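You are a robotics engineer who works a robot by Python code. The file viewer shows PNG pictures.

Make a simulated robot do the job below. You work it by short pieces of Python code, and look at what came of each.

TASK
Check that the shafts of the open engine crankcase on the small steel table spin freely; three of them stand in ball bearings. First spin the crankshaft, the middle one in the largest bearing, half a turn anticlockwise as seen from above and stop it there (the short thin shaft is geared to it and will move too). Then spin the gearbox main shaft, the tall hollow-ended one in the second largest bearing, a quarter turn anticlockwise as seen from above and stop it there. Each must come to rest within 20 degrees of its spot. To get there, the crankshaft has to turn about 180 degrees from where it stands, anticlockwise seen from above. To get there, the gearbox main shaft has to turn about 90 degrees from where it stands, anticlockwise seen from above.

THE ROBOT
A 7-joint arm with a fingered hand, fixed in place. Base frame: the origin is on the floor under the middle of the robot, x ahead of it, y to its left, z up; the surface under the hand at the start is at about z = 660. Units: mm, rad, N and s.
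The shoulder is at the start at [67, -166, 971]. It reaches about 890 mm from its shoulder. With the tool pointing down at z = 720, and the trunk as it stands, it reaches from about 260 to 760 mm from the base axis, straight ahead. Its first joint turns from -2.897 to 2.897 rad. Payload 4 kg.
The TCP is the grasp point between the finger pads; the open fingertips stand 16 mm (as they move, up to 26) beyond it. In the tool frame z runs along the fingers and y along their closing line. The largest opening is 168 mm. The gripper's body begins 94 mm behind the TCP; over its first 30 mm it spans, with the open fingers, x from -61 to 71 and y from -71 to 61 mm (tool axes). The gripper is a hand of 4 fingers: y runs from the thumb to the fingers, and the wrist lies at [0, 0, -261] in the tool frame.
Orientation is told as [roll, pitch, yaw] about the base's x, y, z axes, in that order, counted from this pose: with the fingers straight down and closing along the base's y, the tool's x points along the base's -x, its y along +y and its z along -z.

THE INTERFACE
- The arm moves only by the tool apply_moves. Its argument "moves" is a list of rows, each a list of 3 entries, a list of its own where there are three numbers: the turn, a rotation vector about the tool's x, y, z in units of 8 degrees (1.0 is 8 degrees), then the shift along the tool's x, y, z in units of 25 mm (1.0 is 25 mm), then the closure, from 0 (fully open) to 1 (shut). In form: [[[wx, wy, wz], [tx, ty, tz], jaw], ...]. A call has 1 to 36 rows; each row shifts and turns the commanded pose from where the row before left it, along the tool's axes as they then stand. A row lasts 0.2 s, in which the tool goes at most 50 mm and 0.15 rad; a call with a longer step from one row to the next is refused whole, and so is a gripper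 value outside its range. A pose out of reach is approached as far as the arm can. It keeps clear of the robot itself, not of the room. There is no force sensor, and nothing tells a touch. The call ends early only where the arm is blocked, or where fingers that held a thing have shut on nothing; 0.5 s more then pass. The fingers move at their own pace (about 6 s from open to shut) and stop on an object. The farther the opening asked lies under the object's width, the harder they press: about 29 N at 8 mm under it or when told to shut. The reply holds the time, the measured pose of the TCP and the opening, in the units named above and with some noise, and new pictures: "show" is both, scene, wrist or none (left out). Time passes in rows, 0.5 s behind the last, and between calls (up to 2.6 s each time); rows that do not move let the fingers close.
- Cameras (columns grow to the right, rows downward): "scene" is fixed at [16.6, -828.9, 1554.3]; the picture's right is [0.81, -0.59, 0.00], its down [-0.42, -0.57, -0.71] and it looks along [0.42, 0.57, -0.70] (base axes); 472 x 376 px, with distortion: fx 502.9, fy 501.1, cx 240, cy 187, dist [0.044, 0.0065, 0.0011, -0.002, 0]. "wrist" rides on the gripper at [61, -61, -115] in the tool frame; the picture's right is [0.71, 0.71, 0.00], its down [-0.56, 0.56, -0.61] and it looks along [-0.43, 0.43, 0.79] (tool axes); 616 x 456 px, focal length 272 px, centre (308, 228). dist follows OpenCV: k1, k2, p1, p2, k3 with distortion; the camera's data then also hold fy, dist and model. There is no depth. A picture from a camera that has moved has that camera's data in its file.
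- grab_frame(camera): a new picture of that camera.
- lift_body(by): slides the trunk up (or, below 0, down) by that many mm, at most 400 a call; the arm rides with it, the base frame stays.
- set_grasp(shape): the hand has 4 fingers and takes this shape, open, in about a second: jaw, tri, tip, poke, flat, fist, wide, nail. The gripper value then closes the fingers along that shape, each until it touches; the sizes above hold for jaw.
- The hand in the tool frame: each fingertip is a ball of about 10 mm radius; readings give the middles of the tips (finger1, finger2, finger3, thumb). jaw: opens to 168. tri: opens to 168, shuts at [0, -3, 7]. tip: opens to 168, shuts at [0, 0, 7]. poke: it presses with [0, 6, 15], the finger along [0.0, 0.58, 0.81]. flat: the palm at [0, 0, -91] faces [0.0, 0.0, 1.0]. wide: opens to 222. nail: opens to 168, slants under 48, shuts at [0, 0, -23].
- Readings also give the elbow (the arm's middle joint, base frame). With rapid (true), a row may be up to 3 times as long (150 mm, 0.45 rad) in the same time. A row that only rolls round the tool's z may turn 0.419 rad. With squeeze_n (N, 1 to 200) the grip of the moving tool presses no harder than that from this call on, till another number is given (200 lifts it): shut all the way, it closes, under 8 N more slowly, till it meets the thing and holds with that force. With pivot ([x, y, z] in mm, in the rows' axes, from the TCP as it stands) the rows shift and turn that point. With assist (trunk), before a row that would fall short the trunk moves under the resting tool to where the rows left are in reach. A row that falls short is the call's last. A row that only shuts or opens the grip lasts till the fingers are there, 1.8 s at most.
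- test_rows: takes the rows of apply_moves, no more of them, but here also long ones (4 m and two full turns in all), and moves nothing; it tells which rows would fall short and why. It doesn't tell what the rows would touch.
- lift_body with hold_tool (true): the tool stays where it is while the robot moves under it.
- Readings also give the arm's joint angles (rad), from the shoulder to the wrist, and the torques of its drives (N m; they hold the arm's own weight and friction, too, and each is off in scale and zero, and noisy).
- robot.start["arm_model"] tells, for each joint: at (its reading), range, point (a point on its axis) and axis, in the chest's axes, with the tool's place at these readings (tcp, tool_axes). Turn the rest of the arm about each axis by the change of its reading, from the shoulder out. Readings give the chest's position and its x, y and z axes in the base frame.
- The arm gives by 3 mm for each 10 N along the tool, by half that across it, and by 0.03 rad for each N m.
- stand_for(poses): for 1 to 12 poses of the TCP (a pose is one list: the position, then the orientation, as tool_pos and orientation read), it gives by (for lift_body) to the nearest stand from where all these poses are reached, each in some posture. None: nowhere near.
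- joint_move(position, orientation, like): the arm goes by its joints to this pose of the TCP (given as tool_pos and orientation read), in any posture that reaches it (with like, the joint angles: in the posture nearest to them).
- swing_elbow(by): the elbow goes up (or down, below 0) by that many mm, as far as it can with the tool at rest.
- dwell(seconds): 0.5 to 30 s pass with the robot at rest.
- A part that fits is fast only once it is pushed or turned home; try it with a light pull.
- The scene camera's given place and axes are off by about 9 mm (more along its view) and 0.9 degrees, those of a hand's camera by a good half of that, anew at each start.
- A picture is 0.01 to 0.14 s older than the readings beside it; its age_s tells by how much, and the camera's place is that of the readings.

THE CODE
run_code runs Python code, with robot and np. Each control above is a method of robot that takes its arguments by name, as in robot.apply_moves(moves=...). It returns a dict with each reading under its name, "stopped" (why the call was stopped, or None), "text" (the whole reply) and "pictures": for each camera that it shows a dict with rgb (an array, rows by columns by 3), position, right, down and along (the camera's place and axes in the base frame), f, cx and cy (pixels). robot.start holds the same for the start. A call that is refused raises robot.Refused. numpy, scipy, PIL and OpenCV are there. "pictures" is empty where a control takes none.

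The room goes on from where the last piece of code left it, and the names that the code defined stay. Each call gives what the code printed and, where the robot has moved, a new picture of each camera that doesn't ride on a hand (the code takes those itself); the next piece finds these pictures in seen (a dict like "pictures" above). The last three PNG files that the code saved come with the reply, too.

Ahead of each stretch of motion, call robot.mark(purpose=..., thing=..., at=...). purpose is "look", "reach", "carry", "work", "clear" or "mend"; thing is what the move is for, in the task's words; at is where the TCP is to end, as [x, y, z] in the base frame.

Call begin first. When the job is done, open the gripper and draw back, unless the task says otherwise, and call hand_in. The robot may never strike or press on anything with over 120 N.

Request:
begin()

```text
The code runs in /workdir/runs/start0.
time_s: 0.0
tool_pos: [274.9, -365.4, 1118.3]
orientation: [0.0, -0.001, 0.0]
width: 168.0
shape: jaw
fingertips: [[93.4, 0.2, 6.4], [-0.4, 92.2, 7.8], [-93.5, 0.4, 7.4], [-0.3, -93.4, 6.6]]
joint angles: [1.531, -0.768, -0.112, 1.588, 0.0, 1.665, -2.334]
joint torques: [-0.13, -0.06, -10.2, -7.64, -0.1, 0.02, 0.01]
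elbow: [71.4, -171.7, 1316.4]
trunk travel left (down, up): [-535.0, 55.0]
chest position: [-0.7, 0.2, 1051.1]
chest axes: [[1.0, 0.0, 0.0], [0.0, 1.0, 0.0001], [0.0, -0.0001, 1.0]]
at 0 s; pictures: scene
```

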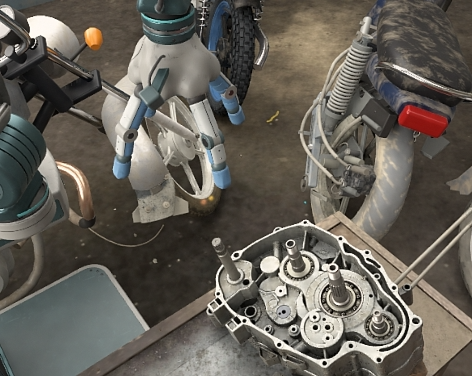

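```python
from PIL import Image
import json
print({k:v for k,v in robot.start.items() if k not in('pictures','text')})
s=robot.grab_frame(camera='scene'); w=robot.grab_frame(camera='wrist')
S0=s['pictures']['scene']; W0=w['pictures']['wrist']
for P in (S0,W0): print({k:v for k,v in P.items() if k!='rgb'})
im=Image.fromarray(S0['rgb']); im.crop((190,200,450,376)).resize((1300,880),Image.LANCZOS).save('s0c.png')
Image.fromarray(W0['rgb']).resize((1232,912),Image.LANCZOS).save('w0.png')
```

```text
{'stopped': None, 'time_s': 0.0, 'tool_pos': [274.9, -365.4, 1118.3], 'orientation': [0.0, -0.001, 0.0], 'width': 168.0, 'shape': 'jaw', 'fingertips': [[93.4, 0.2, 6.4], [-0.4, 92.2, 7.8], [-93.5, 0.4, 7.4], [-0.3, -93.4, 6.6]], 'joint angles': [1.531, -0.768, -0.112, 1.588, 0.0, 1.665, -2.334], 'joint torques': [-0.13, -0.06, -10.2, -7.64, -0.1, 0.02, 0.01], 'elbow': [71.4, -171.7, 1316.4], 'trunk travel left (down, up)': [-535.0, 55.0], 'chest position': [-0.7, 0.2, 1051.1], 'chest axes': [[1.0, 0.0, 0.0], [0.0, 1.0, 0.0001], [0.0, -0.0001, 1.0]], 'arm_model': {'at': [1.531, -0.76794, -0.11188, 1.58825, -0.00052, 1.66522, -2.33351], 'range': [[-2.86234, 2.86234], [-2.35619, 2.35619], [-1.46608, 2.05949], [0.03491, 2.56563], [-1.46608, 1.46608], [-2.00713, 2.00713], [-3.00197, 3.00197]], 'point': [[60.0, 0.1, -159.7], [66.6, -165.8, -79.7], [66.6, -165.8, 0.1], [71.3, -170.2, 264.7], [221.1, -313.4, 320.5], [275.0, -364.9, 327.5], [275.0, -364.9, 257.5]], 'axis': [[0.0, -0.0001, -1.0], [0.0, -0.0001, -1.0], [0.6911, 0.7228, -0.0001], [0.6911, 0.7228, -0.0001], [0.0681, -0.0652, -0.9955], [0.6907, 0.7231, -0.0001], [0.0, -0.0001, -1.0]], 'slides': [False, False, False, False, False, False, False], 'tcp': [275.0, -364.9, 66.7], 'tool_axes': [[-1.0, -0.0002, 0.0], [-0.0002, 1.0, -0.0001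], [0.0, -0.0001, -1.0]]}}
{'position': array([  16.6, -828.9, 1554.3]), 'right': array([ 0.8066, -0.5911,  0.    ]), 'down': array([-0.4154, -0.5668, -0.7115]), 'along': array([ 0.4206,  0.5738, -0.7027]), 'f': 502.9, 'cx': 240.0, 'cy': 187.0, 'fy': 501.1, 'dist': array([ 0.044 ,  0.0065,  0.0011, -0.002 ,  0.    ]), 'model': 'radial', 'age_s': 0.021}
{'position': array([ 214.2, -425.5, 1232.1]), 'right': array([-7.069e-01,  7.073e-01, -1.000e-04]), 'down': array([0.5582, 0.5579, 0.614 ]), 'along': array([ 0.4344,  0.434 , -0.7893]), 'f': 271.7, 'cx': 308.0, 'cy': 228.0, 'age_s': 0.029}
at 0 s; pictures: s0c.png, w0.png
```

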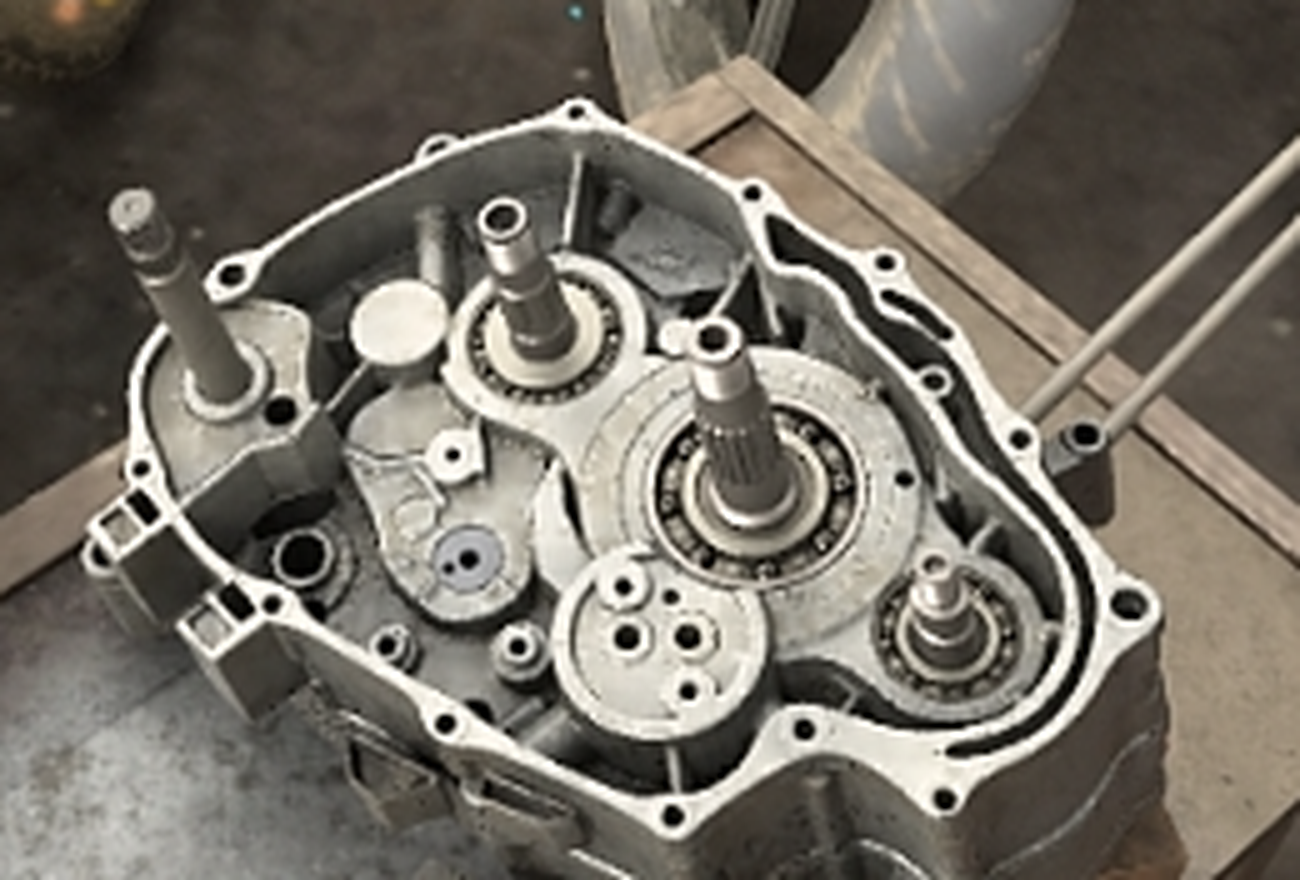

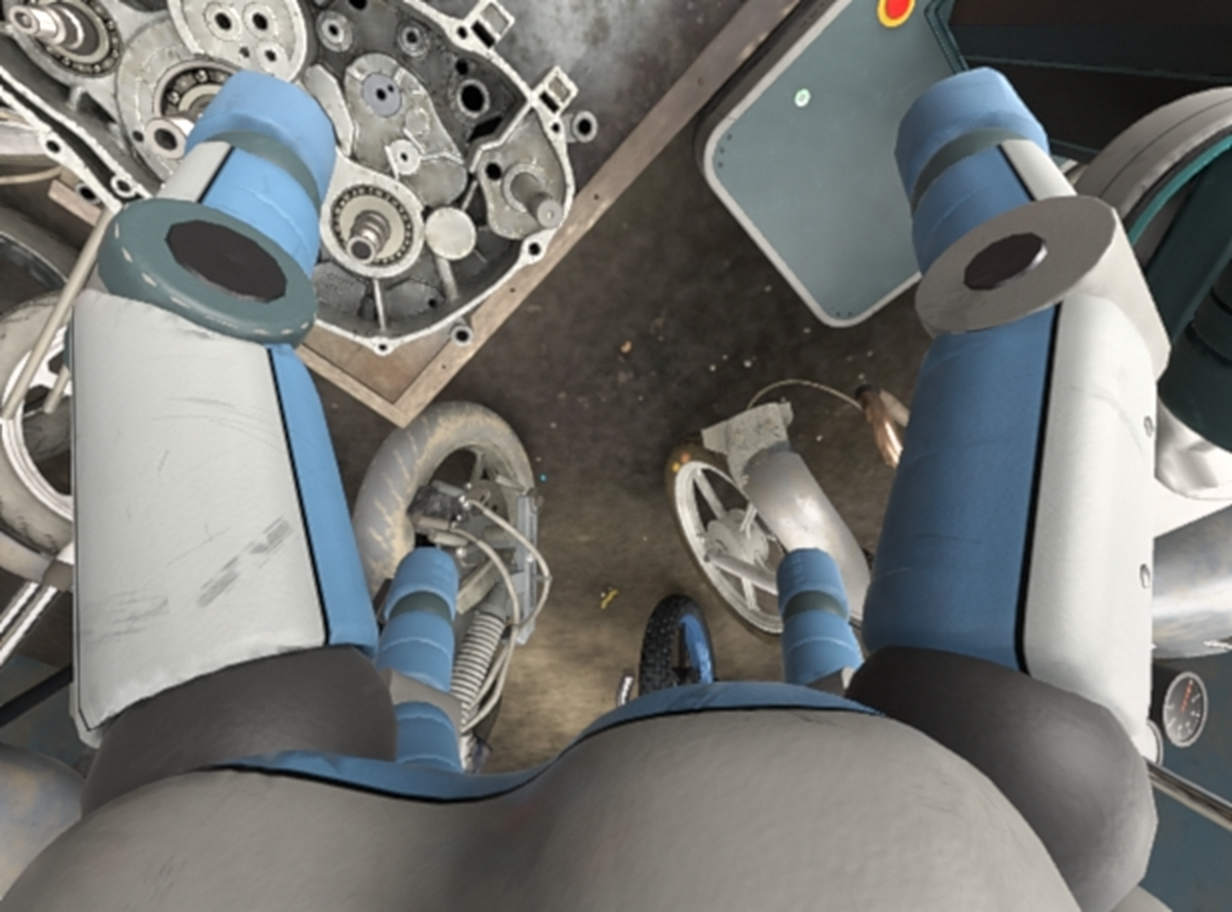

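```python
import cv2
from scipy.spatial.transform import Rotation as Rot
np.set_printoptions(precision=2,suppress=True,linewidth=150)
def ray(P,u,v):
    if 'dist' in P:
        K=np.array([[P['f'],0,P['cx']],[0,P['fy'],P['cy']],[0,0,1]])
        x,y=cv2.undistortPoints(np.array([[[u,v]]],float),K,np.array(P['dist']))[0,0]
    else: x,y=(u-P['cx'])/P['f'],(v-P['cy'])/P['f']
    d=x*np.array(P['right'])+y*np.array(P['down'])+np.array(P['along'])
    return np.array(P['position'],float),d/np.linalg.norm(d)
def proj(P,X):
    X=np.atleast_2d(X)-np.array(P['position']); c=np.c_[X@P['right'],X@P['down'],X@P['along']]
    if 'dist' in P:
        K=np.array([[P['f'],0,P['cx']],[0,P['fy'],P['cy']],[0,0,1]])
        return cv2.projectPoints(c,np.zeros(3),np.zeros(3),K,np.array(P['dist']))[0][:,0]
    return c[:,:2]/c[:,2:]*P['f']+[P['cx'],P['cy']]
def tri(rs):
    A=sum(np.eye(3)-np.outer(d,d) for o,d in rs); b=sum((np.eye(3)-np.outer(d,d))@o for o,d in rs)
    X=np.linalg.solve(A,b); return X,[round(float(np.linalg.norm(np.cross(X-o,d))),1) for o,d in rs]
def crop(P,box,k,name):
    Image.fromarray(P['rgb']).crop(box).resize(((box[2]-box[0])*k,(box[3]-box[1])*k),Image.BICUBIC).save(name)
pts={'crank':((716,338),(163,137)),'main':((502,217),(361,247)),'small':((934,565),(22,18)),'kick':((131,207),(548,212)),
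'h1':((576,111),(382,346)),'h2':((231,274),(534,249)),'blue':((468,559),(381,94)),'hex':((452,455),(404,157)),'disc':((398,322),(450,233)),'h3':((280,410),(493,171)),'p1':((626,637),(258,20)),'p2':((688,636),(222,19)),'p3':((623,586),(264,55))}
obs0={}
for n,(a,b) in pts.items():
    a=(a[0]/5+190-.5,a[1]/5+200-.5); b=(b[0]/2-.5,b[1]/2-.5); obs0[n]=(a,b)
    print(n,*tri([ray(S0,*a),ray(W0,*b)]))
crop(W0,(0,0,310,200),4,'w0c.png')
```

```text
crank [ 391.73 -548.25  942.08] [1.8, 1.8]
main [ 385.14 -460.89  917.08] [1.4, 1.4]
small [ 409.16 -627.51  904.95] [1.9, 1.9]
kick [ 287.33 -398.98  935.13] [2.8, 2.8]
h1 [ 456.64 -419.98  882.24] [2.4, 2.4]
h2 [ 336.27 -382.76  845.94] [1.8, 1.8]
blue [ 339.76 -509.48  821.77] [0.5, 0.5]
hex [ 357.26 -479.24  830.34] [0.5, 0.5]
disc [ 372.28 -430.45  839.98] [0.5, 0.5]
h3 [ 320.57 -432.63  834.33] [1.6, 1.6]
p1 [ 350.33 -570.4   846.42] [0.1, 0.1]
p2 [ 363.1  -583.06  850.85] [0.9, 0.9]
p3 [ 359.83 -558.96  852.65] [1.0, 1.0]
at 0 s; pictures: w0c.png
```

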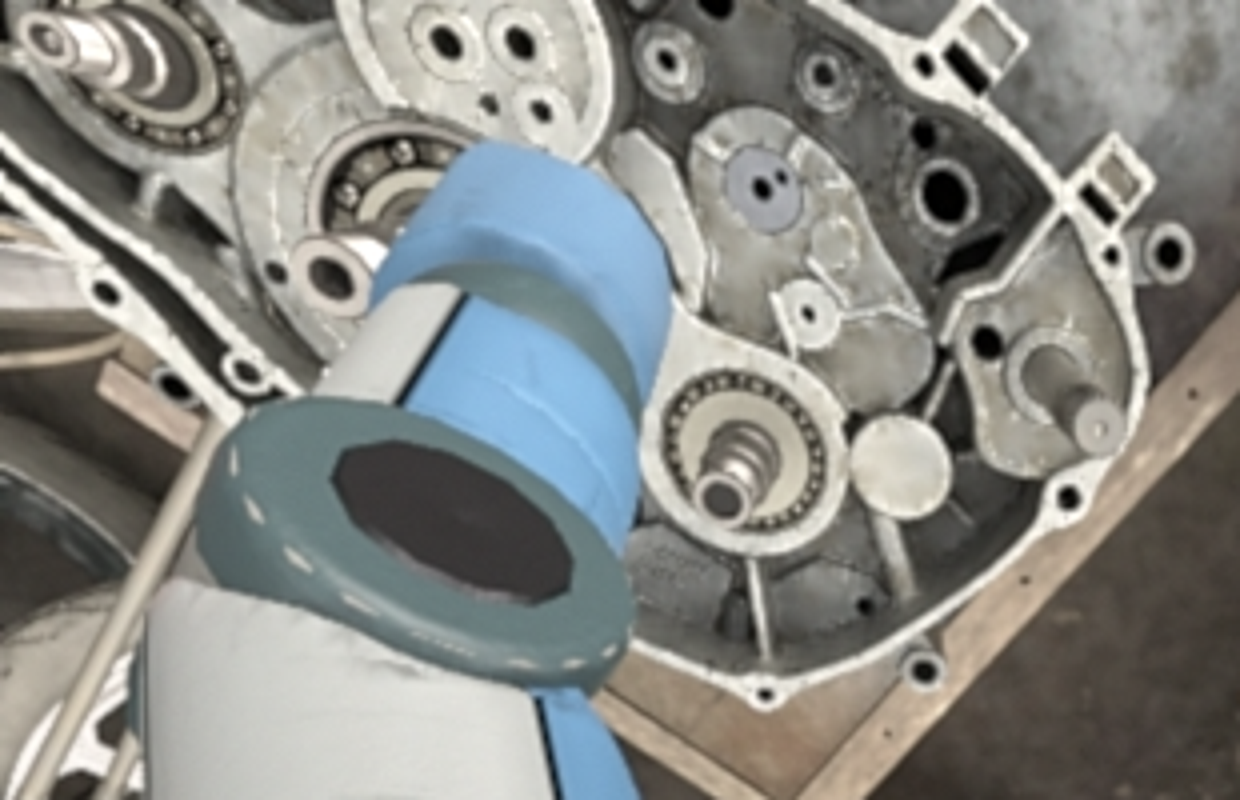

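```python
pts2={'main_base':((543,340),(745,453)),'kick_base':((225,385),(1050,368)),'small_base':((946,637),(152,65)),
'r1':((576,111),(765,694)),'r2':((231,274),(1068,497)),'r3':((141,467),(1111,255)),'r4':((271,603),(925,64)),'r5':((1020,439),(106,293)),'r6':((932,381),(247,371)),'hole':((904,479),(276,270))}
X2={}
for n,(a,b) in pts2.items():
    a=(a[0]/5+190-.5,a[1]/5+200-.5); b=(b[0]/4-.5,b[1]/4-.5); obs0[n]=(a,b)
    X2[n],e=tri([ray(S0,*a),ray(W0,*b)]); print(n,X2[n],e)
Rm=np.array([X2['r%d'%i] for i in range(1,7)]); c=Rm.mean(0); u,s_,vt=np.linalg.svd(Rm-c); n=vt[2]*np.sign(vt[2][2]); print(n*100,(Rm-c)@n)
for k in('main','kick','small'):
    t=tri([ray(S0,*obs0[k][0]),ray(W0,*obs0[k][1])])[0]; d=t-X2[k+'_base']; print(k,np.linalg.norm(d),d/np.linalg.norm(d)*100)
# average several frames
def avg(cam,N=8):
    Ps=[robot.grab_frame(camera=cam)['pictures'][cam] for i in range(N)]
    P=dict(Ps[-1]); P['rgb']=np.mean([p['rgb'].astype(float) for p in Ps],0).round().astype(np.uint8)
    for k in('position','right','down','along'): P[k]=np.mean([p[k] for p in Ps],0)
    return P
S0a=avg('scene');W0a=avg('wrist')
crop(S0a,(270,230,400,345),9,'s0z.png')
```

```text
main_base [ 403.53 -469.86  847.09] [0.2, 0.2]
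kick_base [ 311.9  -412.72  833.44] [1.7, 1.7]
small_base [ 421.37 -632.78  860.25] [1.2, 1.2]
r1 [ 457.51 -419.31  881.27] [2.3, 2.3]
r2 [ 335.96 -383.04  846.4 ] [1.7, 1.7]
r3 [ 273.24 -419.16  825.98] [2.6, 2.6]
r4 [ 275.22 -489.09  831.73] [1.7, 1.7]
r5 [ 469.17 -609.6   894.28] [2.7, 2.7]
r6 [ 465.58 -577.59  891.16] [2.7, 2.7]
hole [ 445.7  -589.72  869.27] [2.4, 2.4]
[-28.31   4.22  95.82] [-0.76  1.76 -1.57  0.43  0.38 -0.24]
main 72.92384988169957 [-25.21  12.3   95.98]
kick 105.51240310626763 [-23.28  13.02  96.38]
small 46.63455396797398 [-26.19  11.31  95.85]
at 0 s; pictures: s0z.png
```

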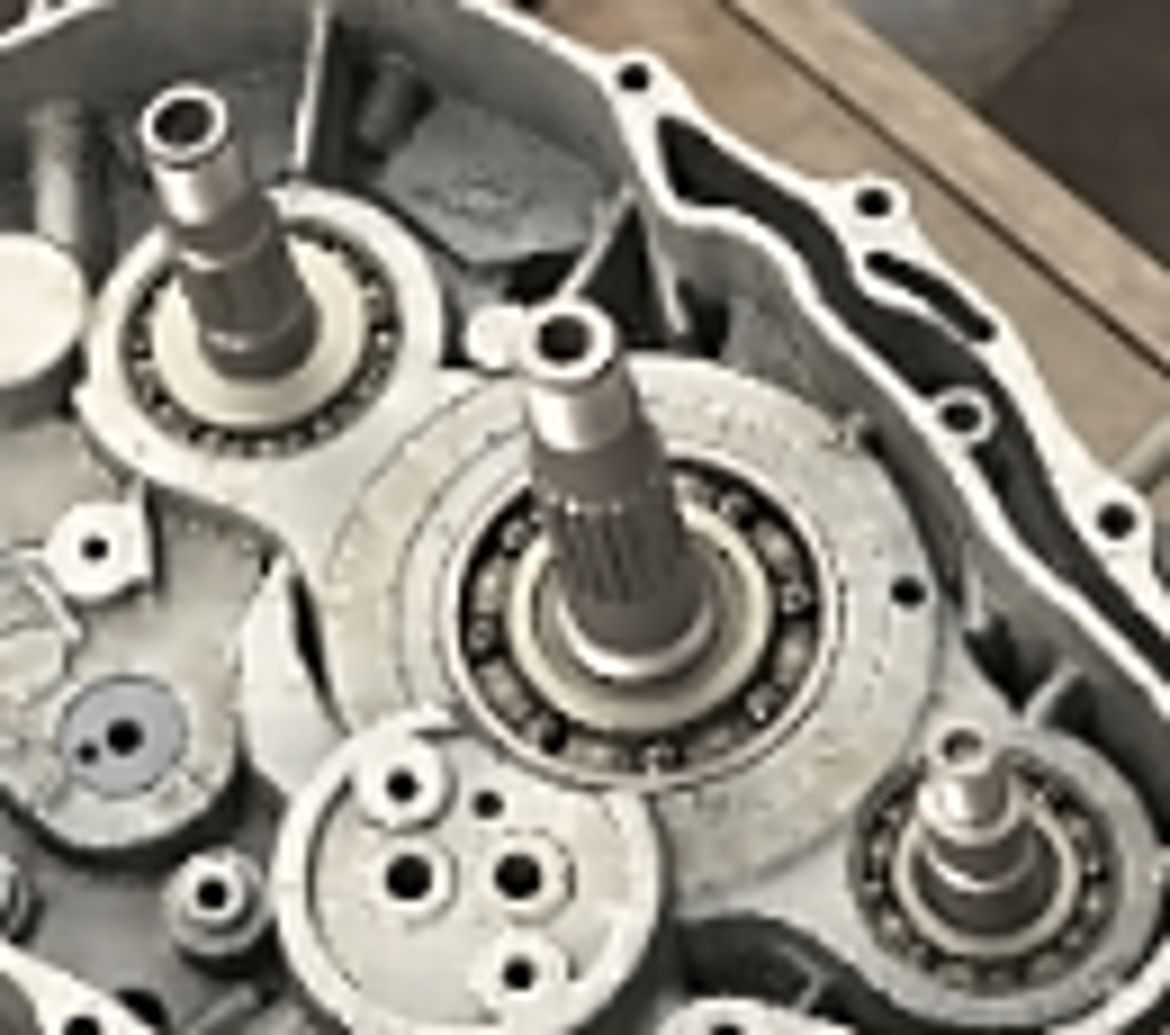

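```python
R0=np.diag([-1.,1,-1])
def Rof(o): return Rot.from_euler('xyz',o).as_matrix()@R0
def Oof(R): return Rot.from_matrix(R@R0).as_euler('xyz')
def tilt(n):
    n=n/np.linalg.norm(n); a=np.cross([0,0,1],n); return Rot.from_rotvec(a/np.linalg.norm(a)*np.arccos(n[2])).as_matrix() if np.linalg.norm(a)>1e-9 else np.eye(3)
def Rny(n,yaw): return tilt(n)@Rot.from_euler('z',yaw).as_matrix()@R0
def rows_from(poses,jaws):
    rows=[]
    for (p0,Ra),(p1,Rb),j in zip(poses[:-1],poses[1:],jaws):
        rows.append([(Rot.from_matrix(Ra.T@Rb).as_rotvec()/np.radians(8)).tolist(),(Ra.T@(p1-p0)/25).tolist(),float(j)])
    return rows
def prof(N,r=3):
    v=np.minimum(1,np.minimum(np.arange(1,N+1),np.arange(N,0,-1))/(r+1.)); return np.r_[0,np.cumsum(v)/v.sum()]
n0=np.array([-.26,.09,.96]); n0/=np.linalg.norm(n0)
crank=np.array([391.7,-548.3,942.1])
p0=np.array([275.,-365.1,1118.]); p1=crank+65*n0
ss=prof(26); z=np.array([0,0,1.])
poses=[(p0+(p1-p0)*s+z*25*np.sin(np.pi*s),Rny(z+(n0-z)*s,-np.pi*s)) for s in ss]
rowsA=rows_from(poses,[0.66]*26)
print(max(np.linalg.norm(r[0])*np.radians(8) for r in rowsA))
t=robot.test_rows(moves=rowsA+[[[0,0,0],[0,0,3],.66],[[0,0,-11.25],[0,0,0],.66],[[0,0,-11.25],[0,0,0],.66],[[0,0,-2],[0,0,0],.66]])
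print(t['text'])
```

```text
0.13713517607770068
would fall short: row 29, 30 (row 29: joint 4, 5, 7 at its end (1 is at the shoulder); short by 2.0 mm and 0.716 rad; another posture of the arm reaches the last pose; with assist the robot looks for a place from which the rows are in reach)
fingertips at the last pose, as now bent (base frame): [[309.0, -576.0, 904.0], [372.0, -461.0, 910.0], [483.0, -523.0, 946.0], [420.0, -638.0, 940.0]]
at 0 s; pictures: scene
```

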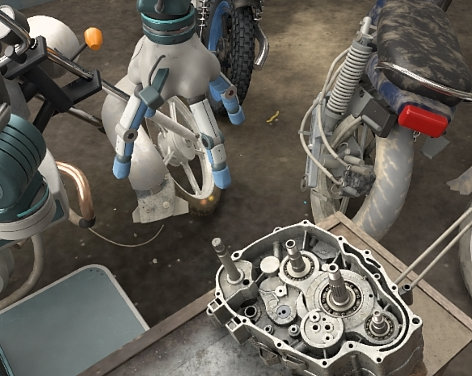

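```python
AM=robot.start['arm_model']
def fk(q,chest=(-.7,.2,1051.1)):
    T=np.eye(4); pts=[]
    for i in range(7):
        a=np.array(AM['axis'][i]); p=np.array(AM['point'][i]); r=Rot.from_rotvec(a/np.linalg.norm(a)*(q[i]-AM['at'][i])).as_matrix()
        pts.append(T[:3,:3]@p+T[:3,3]+chest)
        M=np.eye(4);M[:3,:3]=r;M[:3,3]=p-r@p; T=T@M
    return T[:3,:3]@np.array(AM['tcp'])+T[:3,3]+chest, T[:3,:3]@np.array(AM['tool_axes']).T, np.array(pts)
from scipy.optimize import least_squares
rg=np.array(AM['range'])
def ik(p,R,q0,chest=(-.7,.2,1051.1),w=1):
    f=lambda q:(lambda a:np.r_[a[0]-p,300*Rot.from_matrix(a[1]@R.T).as_rotvec(),w*(q-q0)])(fk(q,chest))
    r=least_squares(f,np.clip(q0,rg[:,0]+1e-3,rg[:,1]-1e-3),bounds=(rg[:,0],rg[:,1])); return r.x,np.linalg.norm(r.fun[:6])
q=np.array(AM['at'])
for i,(p,R) in enumerate(poses):
    q,e=ik(p,R,q)
    if i%5==0 or i==26: print(i,q,round(e,2))
for yw in np.linspace(-np.pi,0,7):
    q,e=ik(crank-10*n0,Rny(n0,yw),q); print(round(yw,2),q,round(e,2))
for Y in (150,180,210,225,250,270):
    N=30; ss=np.linspace(0,1,N+1)
    ps=[(p0+(p1-p0)*s,Rny(z+(n0-z)*s,-np.radians(Y)*s)) for s in ss]
    t=robot.test_rows(moves=rows_from(ps,[.66]*N)+[[[0,0,0],[0,0,3],.66]]+[[[0,0,-45/8],[0,0,0],.66]]*4+[[[0,0,-2],[0,0,0],.66]])
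    print(Y,t['text'].split('\n')[0])
```

```text
0 [ 1.53 -0.77 -0.11  1.58  0.    1.67 -2.33] 0.0
5 [ 1.5  -0.78 -0.03  1.52  0.37  1.62 -2.19] 0.01
10 [ 1.66 -1.03  0.27  1.18  1.06  1.61 -2.1 ] 0.0
15 [ 1.66 -0.99  0.52  0.89  1.43  1.63 -1.82] 0.0
20 [ 1.74 -1.04  0.78  0.57  1.47  1.65 -1.2 ] 0.0
25 [ 1.73 -0.99  0.99  0.32  1.47  1.68 -0.66] 0.0
26 [ 1.73 -0.98  1.    0.3   1.47  1.68 -0.63] 0.0
-3.14 [ 1.74 -1.02  1.27  0.03  1.47  1.68 -0.61] 2.73
-2.62 [ 1.74 -1.02  1.27  0.03  1.47  1.68 -1.13] 2.73
-2.09 [ 1.74 -1.02  1.27  0.03  1.47  1.68 -1.66] 2.73
-1.57 [ 1.74 -1.02  1.27  0.03  1.47  1.68 -2.18] 2.73
-1.05 [ 1.74 -1.02  1.27  0.03  1.47  1.68 -2.7 ] 2.73
-0.52 [ 1.82 -1.11  1.27  0.03  1.26  1.67 -3.  ] 9.78
0.0 [ 2.   -1.3   1.28  0.03  0.74  1.63 -3.  ] 24.32
150 would fall short: row 34, 35, 36 (row 34: joint 4, 5, 7 at its end (1 is at the shoulder); short by 2.0 mm and 0.454 rad; another posture of the arm reaches the last pose; with assist the robot looks for a place from which the rows are in reach)
180 would fall short: row 35, 36 (row 35: joint 4, 5, 7 at its end (1 is at the shoulder); short by 3.0 mm and 0.733 rad; another posture of the arm reaches the last pose; with assist the robot looks for a place from which the rows are in reach)
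210 would fall short: row 35, 36 (row 35: joint 4, 5, 7 at its end (1 is at the shoulder); short by 2.0 mm and 0.209 rad; another posture of the arm reaches the last pose; with assist the robot looks for a place from which the rows are in reach)
225 would fall short: row 36 (row 36: joint 4, 5, 7 at its end (1 is at the shoulder); short by 2.0 mm and 0.209 rad; another posture of the arm reaches the last pose; with assist the robot looks for a place from which the rows are in reach)
250 every row is in reach
270 every row is in reach
at 0 s; pictures: scene
```

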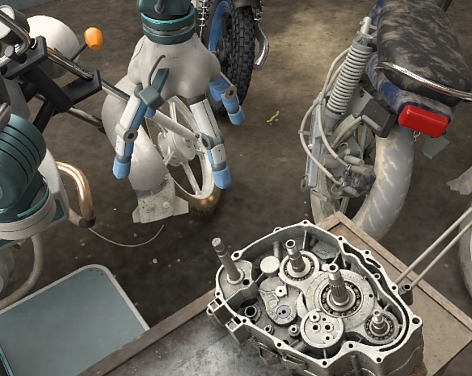

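```python
main=np.array([385.1,-460.9,917.1])
for h in (100,80,30,-10):
    q,e=ik(crank+h*n0,Rny(n0,-np.pi),np.array([1.45,-.55,.4,1.4,-.2,1.0,.8]),w=.5); print(h,q,round(e,2))
for yw in (-np.pi/2,0):
    q2,e=ik(crank-10*n0,Rny(n0,yw),q+np.r_[np.zeros(6),-(yw+np.pi)],w=.5); print(yw,q2,round(e,2))
for h in (50,-10):
  for yw in (-np.pi/2,0):
    q2,e=ik(main+h*n0,Rny(n0,yw),q+np.r_[np.zeros(6),-(yw+np.pi)],w=.5); print('main',h,yw,q2,round(e,2))
```

```text
100 [ 1.48 -0.38  0.41  1.24 -0.6   1.22  1.06] 0.0
80 [ 1.5  -0.42  0.42  1.3  -0.49  1.17  0.98] 0.0
30 [ 1.5  -0.47  0.48  1.39 -0.35  1.04  0.87] 0.0
-10 [ 1.5  -0.49  0.54  1.42 -0.29  0.94  0.83] 0.0
-1.5707963267948966 [ 1.5  -0.49  0.54  1.42 -0.29  0.94 -0.75] 0.0
0 [ 1.5  -0.49  0.54  1.42 -0.29  0.94 -2.32] 0.0
main 50 -1.5707963267948966 [ 1.56 -0.67  0.2   1.8  -0.23  0.89 -0.68] 0.0
main 50 0 [ 1.56 -0.67  0.2   1.8  -0.23  0.89 -2.25] 0.0
main -10 -1.5707963267948966 [ 1.54 -0.69  0.32  1.84 -0.18  0.72 -0.71] 0.0
main -10 0 [ 1.54 -0.69  0.32  1.84 -0.18  0.72 -2.28] 0.0
at 0 s; pictures: none, as the robot has not moved
```

```python
pA=crank+90*n0; RA=Rny(n0,-np.pi)
qA,e=ik(pA,RA,np.array([1.55,-.6,.4,1.3,-.3,1.1,.8]),w=.5); print(qA,e)
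qs=np.array(AM['at']); low=[]
for s in np.linspace(0,1,11):
    p,R,_=fk(qs+(qA-qs)*s); tips=p+np.array([[94,0,7],[0,94,7],[-94,0,7],[0,-94,7]])@R.T; low.append(tips[:,2].min()-10)
print(np.array(low))
assert min(low)>975
def show(r): print({k:r[k] for k in('stopped','time_s','tool_pos','orientation','width','fingertips','joint angles','joint torques','chest position')})
robot.mark(purpose='reach',thing='crankshaft',at=(crank-10*n0).tolist())
r=robot.joint_move(position=pA.tolist(),orientation=Oof(RA).tolist(),like=qA.tolist()); show(r)
W1=avg('wrist'); S1=avg('scene')
crop(W1,(0,0,616,456),2,'w1.png')
```

```text
[ 1.55 -0.48  0.44  1.24 -0.54  1.2   1.03] 0.0022014567610419626
[1100.79 1092.35 1082.58 1072.51 1063.15 1052.75 1038.96 1026.16 1015.49 1005.16  987.41]
{'stopped': None, 'time_s': 3.8, 'tool_pos': [369.0, -540.6, 1027.4], 'orientation': [0.096, 0.266, -3.125], 'width': 168.0, 'fingertips': [[93.4, 0.2, 6.4], [-0.4, 92.2, 7.8], [-93.5, 0.4, 7.4], [-0.3, -93.4, 6.6]], 'joint angles': [1.538, -0.464, 0.429, 1.255, -0.539, 1.196, 1.023], 'joint torques': [0.08, -0.51, -20.28, -7.59, -0.21, -0.34, -0.03], 'chest position': [-1.0, 0.2, 1051.2]}
at 4 s; pictures: scene, w1.png
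```

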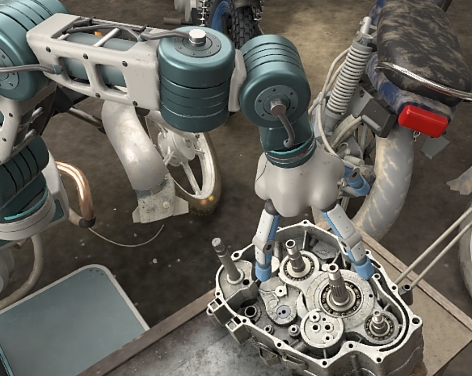

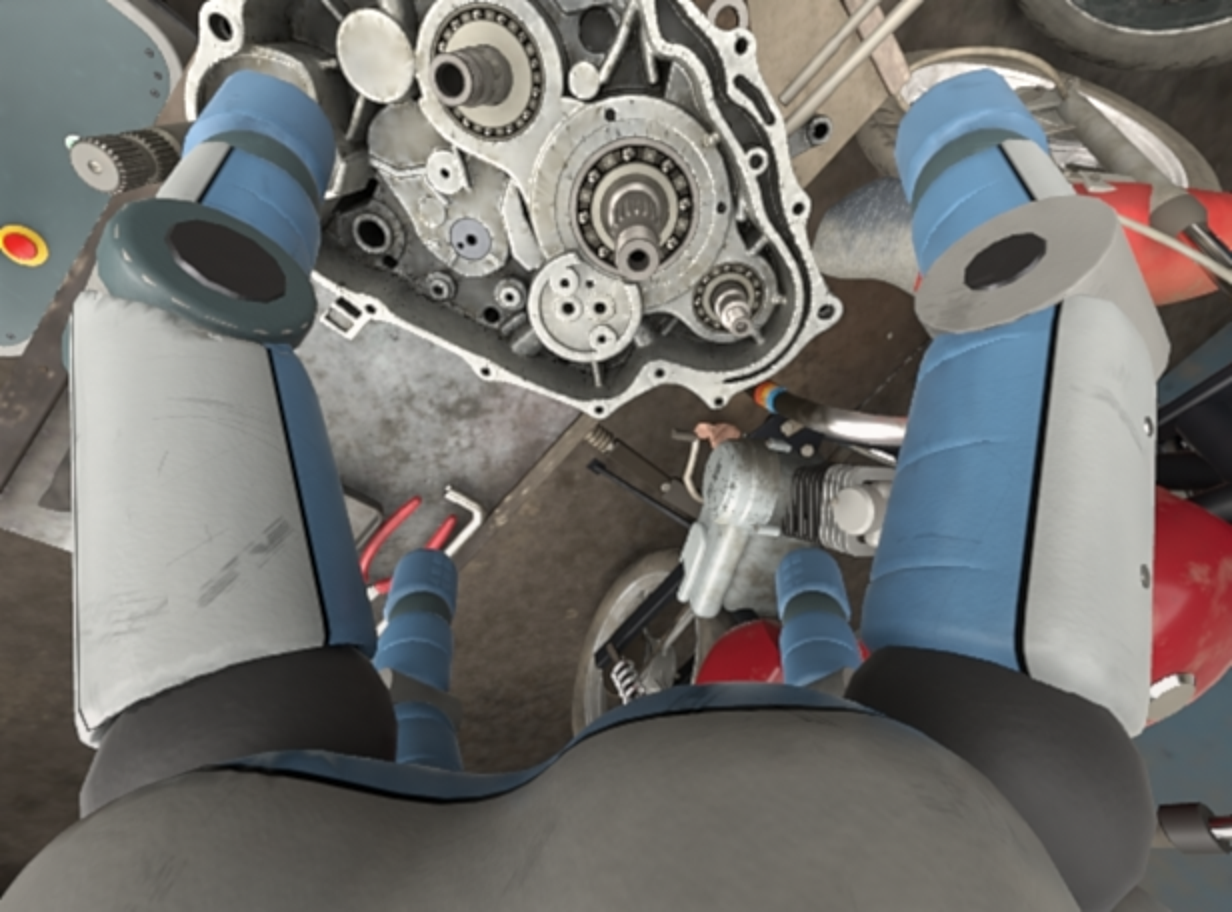

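```python
crop(W1,(140,0,430,220),5,'w1c.png'); crop(W0a,(0,0,310,200),5,'w0c.png'); crop(S0a,(190,200,450,376),6,'s0c.png')
print({k:v for k,v in W1.items() if k!='rgb'})
```

```text
{'position': array([ 397. , -469.2, 1149.1]), 'right': array([ 0.67, -0.7 ,  0.25]), 'down': array([-0.71, -0.51,  0.49]), 'along': array([-0.22, -0.51, -0.83]), 'f': 271.7, 'cx': 308.0, 'cy': 228.0, 'age_s': 0.031}
at 4 s; pictures: w1c.png, w0c.png, s0c.png
```

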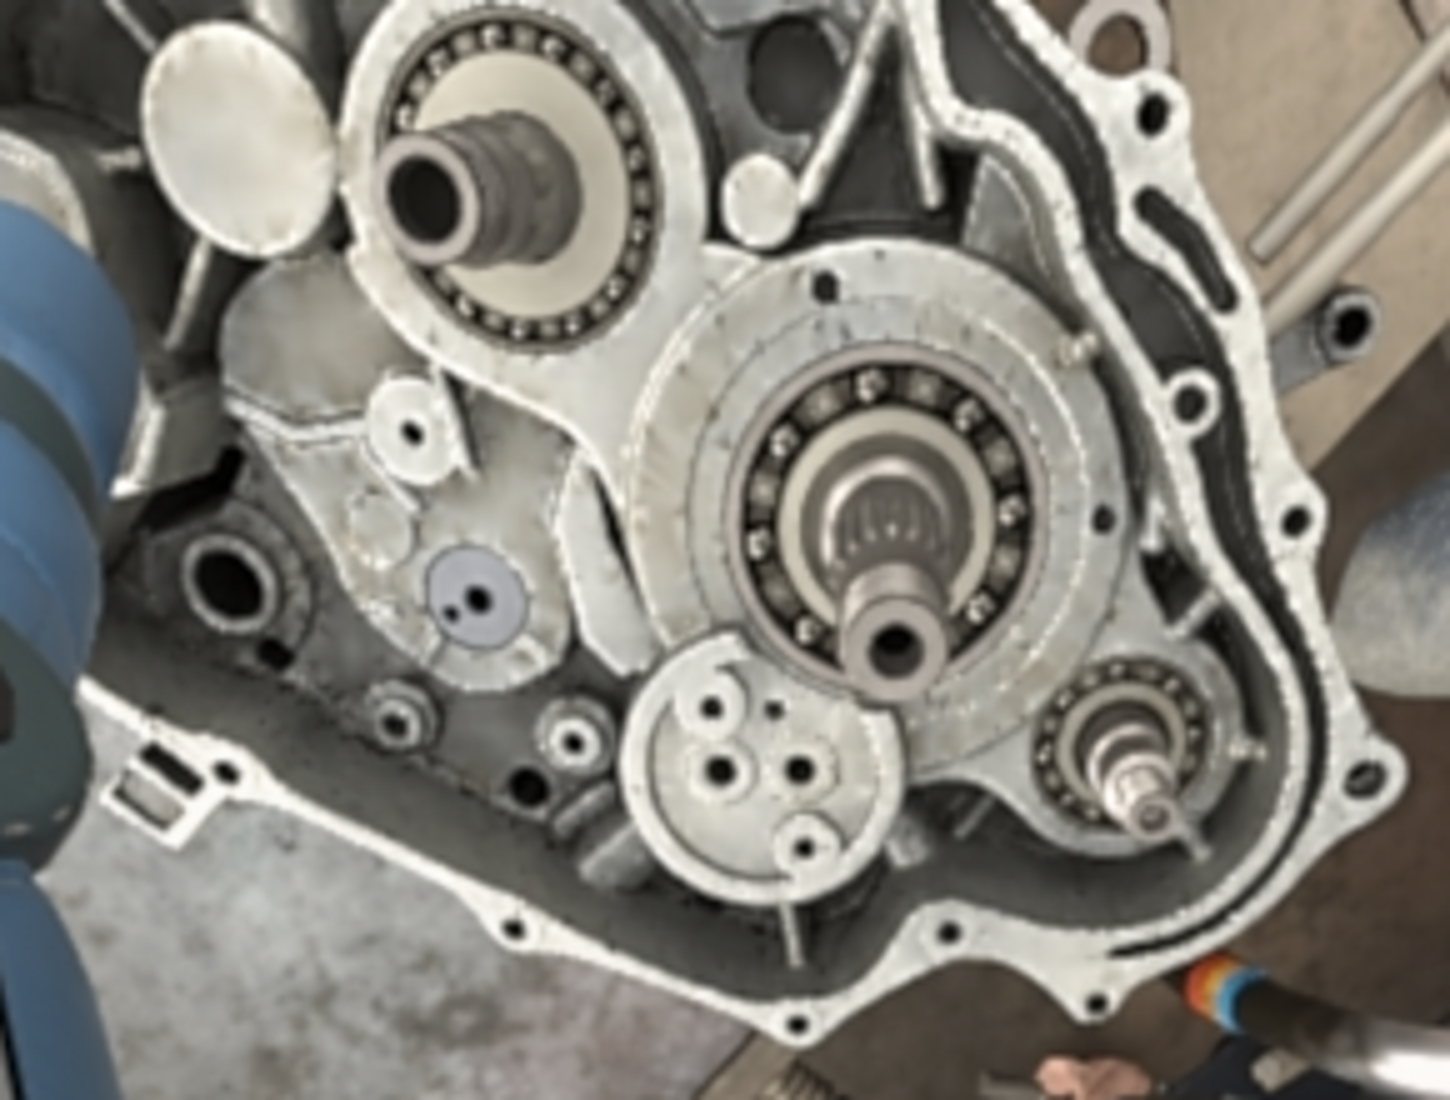

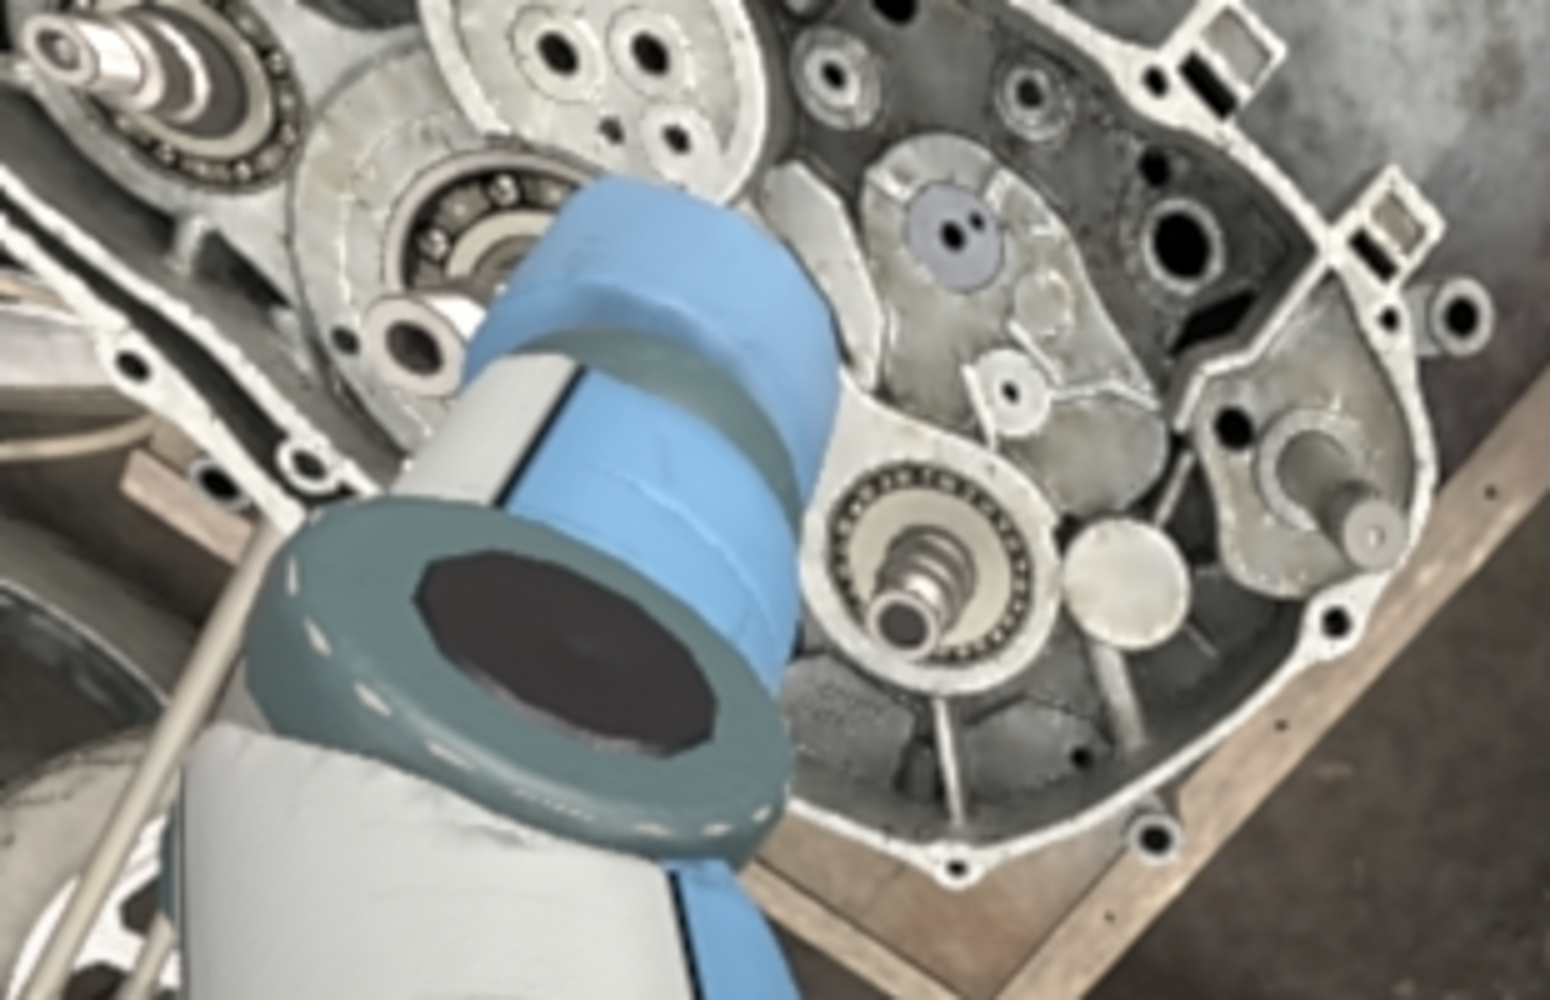

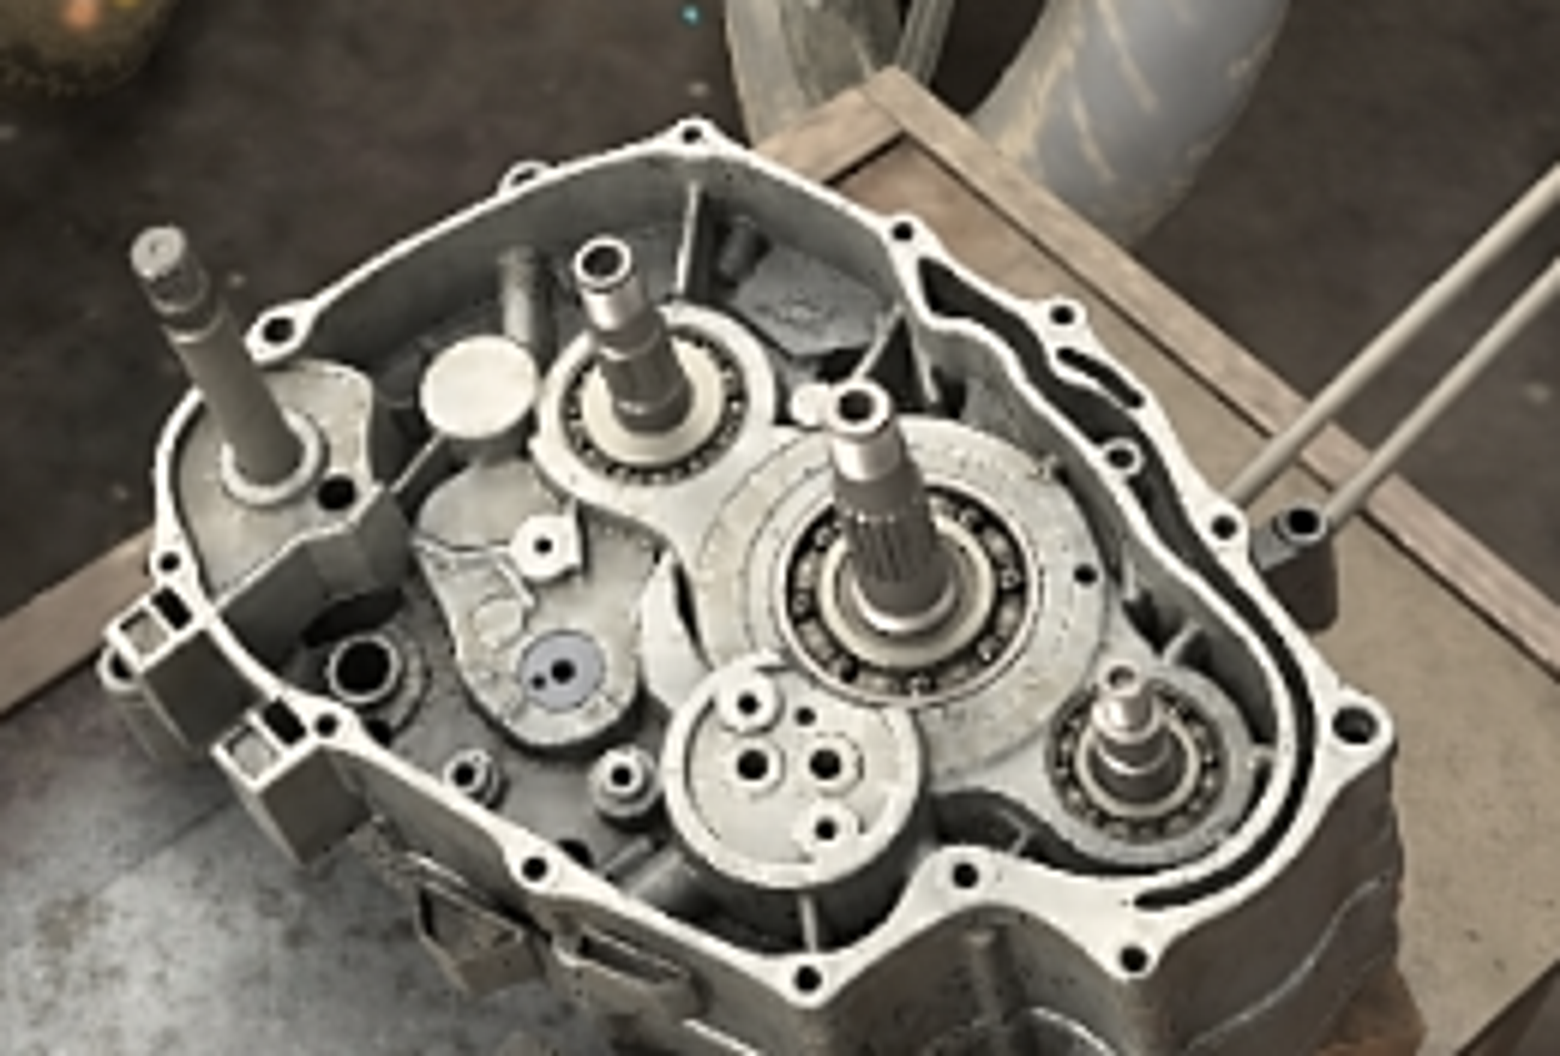

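```python
T={'crank':((858,406),(412,346),(895,648)),'main':((602,261),(902,622),(424,199)),'small':((1121,679),(57,46),(1153,815)),
'kick':((158,248),(1374,537),(94*2.5-700,167*2.5)),'blue':((562,670),(953,236),(478,598)),'blue2':((539,682),(976,221),(451,613)),
'hex':((543,545),(1010,392),(412,432)),'disc':((478,385),(1126,583),(238,139)),'p1':((752,765),(650,52),(720,771)),'p2':((826,763),(557,53),(799,769)),
'p3':((748,704),(676,138),(711,707)),'p4':((805,716),(611,129),(774,710)),'p5':((826,829),None,(804,847)),'hole':((1085,574),(345,340),(1103,520)),
'b1':((621,775),(832,75),(574,743)),'b2':((464,774),(1028,93),(394,724)),'b3':((362,668),(1181,243),(228,583)),'h3':((336,493),(1234,427),None),
'r1':((692,133),(956,867),None),'r2':((277,329),(1335,622),(221*2.5-700,27*2.5)),'r3':((169,561),(1388,319),None),'r4':((326,724),(1156,80),(226,771)),
'r5':((1224,526),(133,367),(1296,520)),'r6':((1120,458),(309,464),(1192,402)),'r7':((533,868),None,(514,929)),'r8':((807,978),None,(797,1024)),
'r9':((965,874),None,(949,932)),'r10':((1133,959),None,(1096,1002)),'r11':((1354,724),None,(1364,779)),'r12':((1063,314),None,(1154,112)),
'main_base':((652,405),(931,563),(520,182)),'crank_base':((906,589),None,(885,520)),'small_base':((1136,762),None,(1119,745))}
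views=[S0a,W0a,W1]; OBS=[]
for k,(a,b,c) in T.items():
    if a: OBS.append((0,k,a[0]/6+190-.5,a[1]/6+200-.5))
    if b: OBS.append((1,k,b[0]/5-.5,b[1]/5-.5))
    if c: OBS.append((2,k,c[0]/5+140-.5,c[1]/5-.5))
def adj(P,d):
    M=np.c_[P['right'],P['down'],P['along']]; u,_,vt=np.linalg.svd(M); M=u@vt
    Q=dict(P); Q['position']=P['position']+M@d[:3]; M=M@Rot.from_rotvec(d[3:6]).as_matrix(); Q['right'],Q['down'],Q['along']=M.T; return Q
def BA(extra=None):
    names=sorted({o[1] for o in OBS}); ix={k:i for i,k in enumerate(names)}; nv=len(views)
    X0=np.array([tri([ray(views[v],u,w) for v,kk,u,w in OBS if kk==k])[0] for k in names])
    rim=[ix[k] for k in names if k[0]=='r']
    def un(x): return x[:6],x[6:12],x[12:15],x[15:15+6*(nv-1)].reshape(-1,6),x[15+6*(nv-1):].reshape(-1,3)
    def f(x):
        ds,dw,pl,dv,X=un(x); n=np.r_[pl[:2],np.sqrt(1-pl[0]**2-pl[1]**2)]; res=[]
        for v in range(nv):
            Q=adj(views[v],ds if v==0 else dw+dv[v-1]); o=[a for a in OBS if a[0]==v]
            res.append(((proj(Q,X[[ix[a[1]] for a in o]])-np.array([a[2:] for a in o]))/np.array([[.8 if 'base' in a[1] else .35] for a in o])).ravel())
        res+=[ds/[5,5,8,.01,.01,.01],dw/[3,3,4,.006,.006,.006],(dv/[.4,.4,.4,.0015,.0015,.0015]).ravel(),(X[rim]@n-pl[2])/.7]
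        for k in('crank','main','small'): res.append(np.cross(X[ix[k]]-X[ix[k+'_base']],n)/.3)
        if extra: res.append(extra(dw,{k:X[ix[k]] for k in names},n))
        return np.concatenate(res)
    r=least_squares(f,np.r_[np.zeros(12),n0[:2],690,np.zeros(6*(nv-1)),X0.ravel()],loss='soft_l1',x_scale='jac')
    ds,dw,pl,dv,X=un(r.x); n=np.r_[pl[:2],np.sqrt(1-pl[0]**2-pl[1]**2)]
    sd=np.sqrt(np.diag(np.linalg.inv(r.jac.T@r.jac))); 
    print('rms',np.sqrt(np.mean(r.fun**2)),'ds',ds[:3],np.degrees(ds[3:]),'dw',dw[:3],np.degrees(dw[3:]),'n',n*100,sd[12:14]*100,'rim',pl[2],X[rim]@n-pl[2])
    for k in('crank','main','small','kick','crank_base','main_base'): print(k,X[ix[k]],un(sd)[4][ix[k]],'h',round(X[ix[k]]@n-pl[2],1))
    return {k:X[ix[k]] for k in names},n,ds,dw
X,n1,ds,dw=BA()
```

```text
code9:24: RuntimeWarning: invalid value encountered in sqrt
  ds,dw,pl,dv,X=un(x); n=np.r_[pl[:2],np.sqrt(1-pl[0]**2-pl[1]**2)]; res=[]
rms 0.408974980882882 ds [ 5.08  3.23 -6.54] [-0.48  0.6   0.56] dw [0.01 1.74 1.19] [-0.45  0.07 -0.12] n [-24.47  12.74  96.12] [0.46 0.44] rim 633.8732900397738 [-0.08 -0.05  0.15  0.07 -0.11 -0.07 -0.14  0.04 -0.35  0.13  0.2   0.18]
crank [ 410.13 -554.74  915.06] [1.27 1.11 4.35] h 74.7
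main [ 408.54 -460.36  880.93] [1.14 0.66 4.53] h 54.3
small [ 426.67 -638.93  878.45] [1.65 1.7  4.56] h 24.7
kick [ 303.1  -391.84  898.49] [0.86 0.75 4.31] h 105.7
crank_base [ 434.05 -567.07  821.2 ] [1.59 1.29 5.42] h -23.0
main_base [ 427.24 -470.01  807.57] [1.39 0.84 5.27] h -22.1
at 4 s; pictures: none, as the robot has not moved
```

```python
cur=[pA.copy(),RA.copy()]
def line(pa,Ra,pb,Rb,N,r=3):
    w=Rot.from_matrix(Ra.T@Rb).as_rotvec()
    return [(pa+(pb-pa)*s,Ra@Rot.from_rotvec(w*s).as_matrix()) for s in prof(N,r)]
def go(poses,jaws,**kw):
    if np.isscalar(jaws): jaws=[jaws]*(len(poses)-1)
    r=robot.apply_moves(moves=rows_from(poses,jaws),**kw); cur[0],cur[1]=poses[-1]; show(r)
    print('err',np.array(r['tool_pos'])-cur[0],np.degrees(Rot.from_matrix(cur[1].T@Rof(r['orientation'])).as_rotvec())); return r
ps=line(*cur,X['crank']+28*n1,Rny(n1,-np.pi),17)
print(robot.test_rows(moves=rows_from(ps,[.7]*17)+[[[0,0,0],[0,0,1.5],.7]]+[[[0,0,-50/8],[0,0,0],.7]]*4)['text'])
r=go(ps,.70)
W2=avg('wrist'); S2=avg('scene')
crop(W2,(0,0,616,456),2,'w2.png'); crop(W2,(160,0,460,260),5,'w2c.png')
print(proj(adj(W2,dw),X['crank']))
```

```text
every row is in reach
fingertips at the last pose, as now bent (base frame): [[329.0, -590.0, 881.0], [385.0, -471.0, 880.0], [499.0, -524.0, 916.0], [444.0, -643.0, 918.0]]
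{'stopped': None, 'time_s': 7.5, 'tool_pos': [402.5, -551.7, 940.8], 'orientation': [0.13, 0.246, -3.125], 'width': 49.8, 'fingertips': [[33.7, -0.1, 7.1], [-0.3, 34.3, 6.5], [-33.9, -0.5, 7.5], [-0.2, -35.1, 6.3]], 'joint angles': [1.536, -0.59, 0.539, 1.384, -0.215, 0.956, 0.815], 'joint torques': [0.13, -0.32, -22.27, -7.7, -0.26, -0.34, 0.05], 'chest position': [-0.9, 0.1, 1050.7]}
err [-0.77 -0.53 -1.17] [ 0.1  -0.07 -0.02]
[[309.83 190.09]]
at 7 s; pictures: scene, w2.png, w2c.png
```

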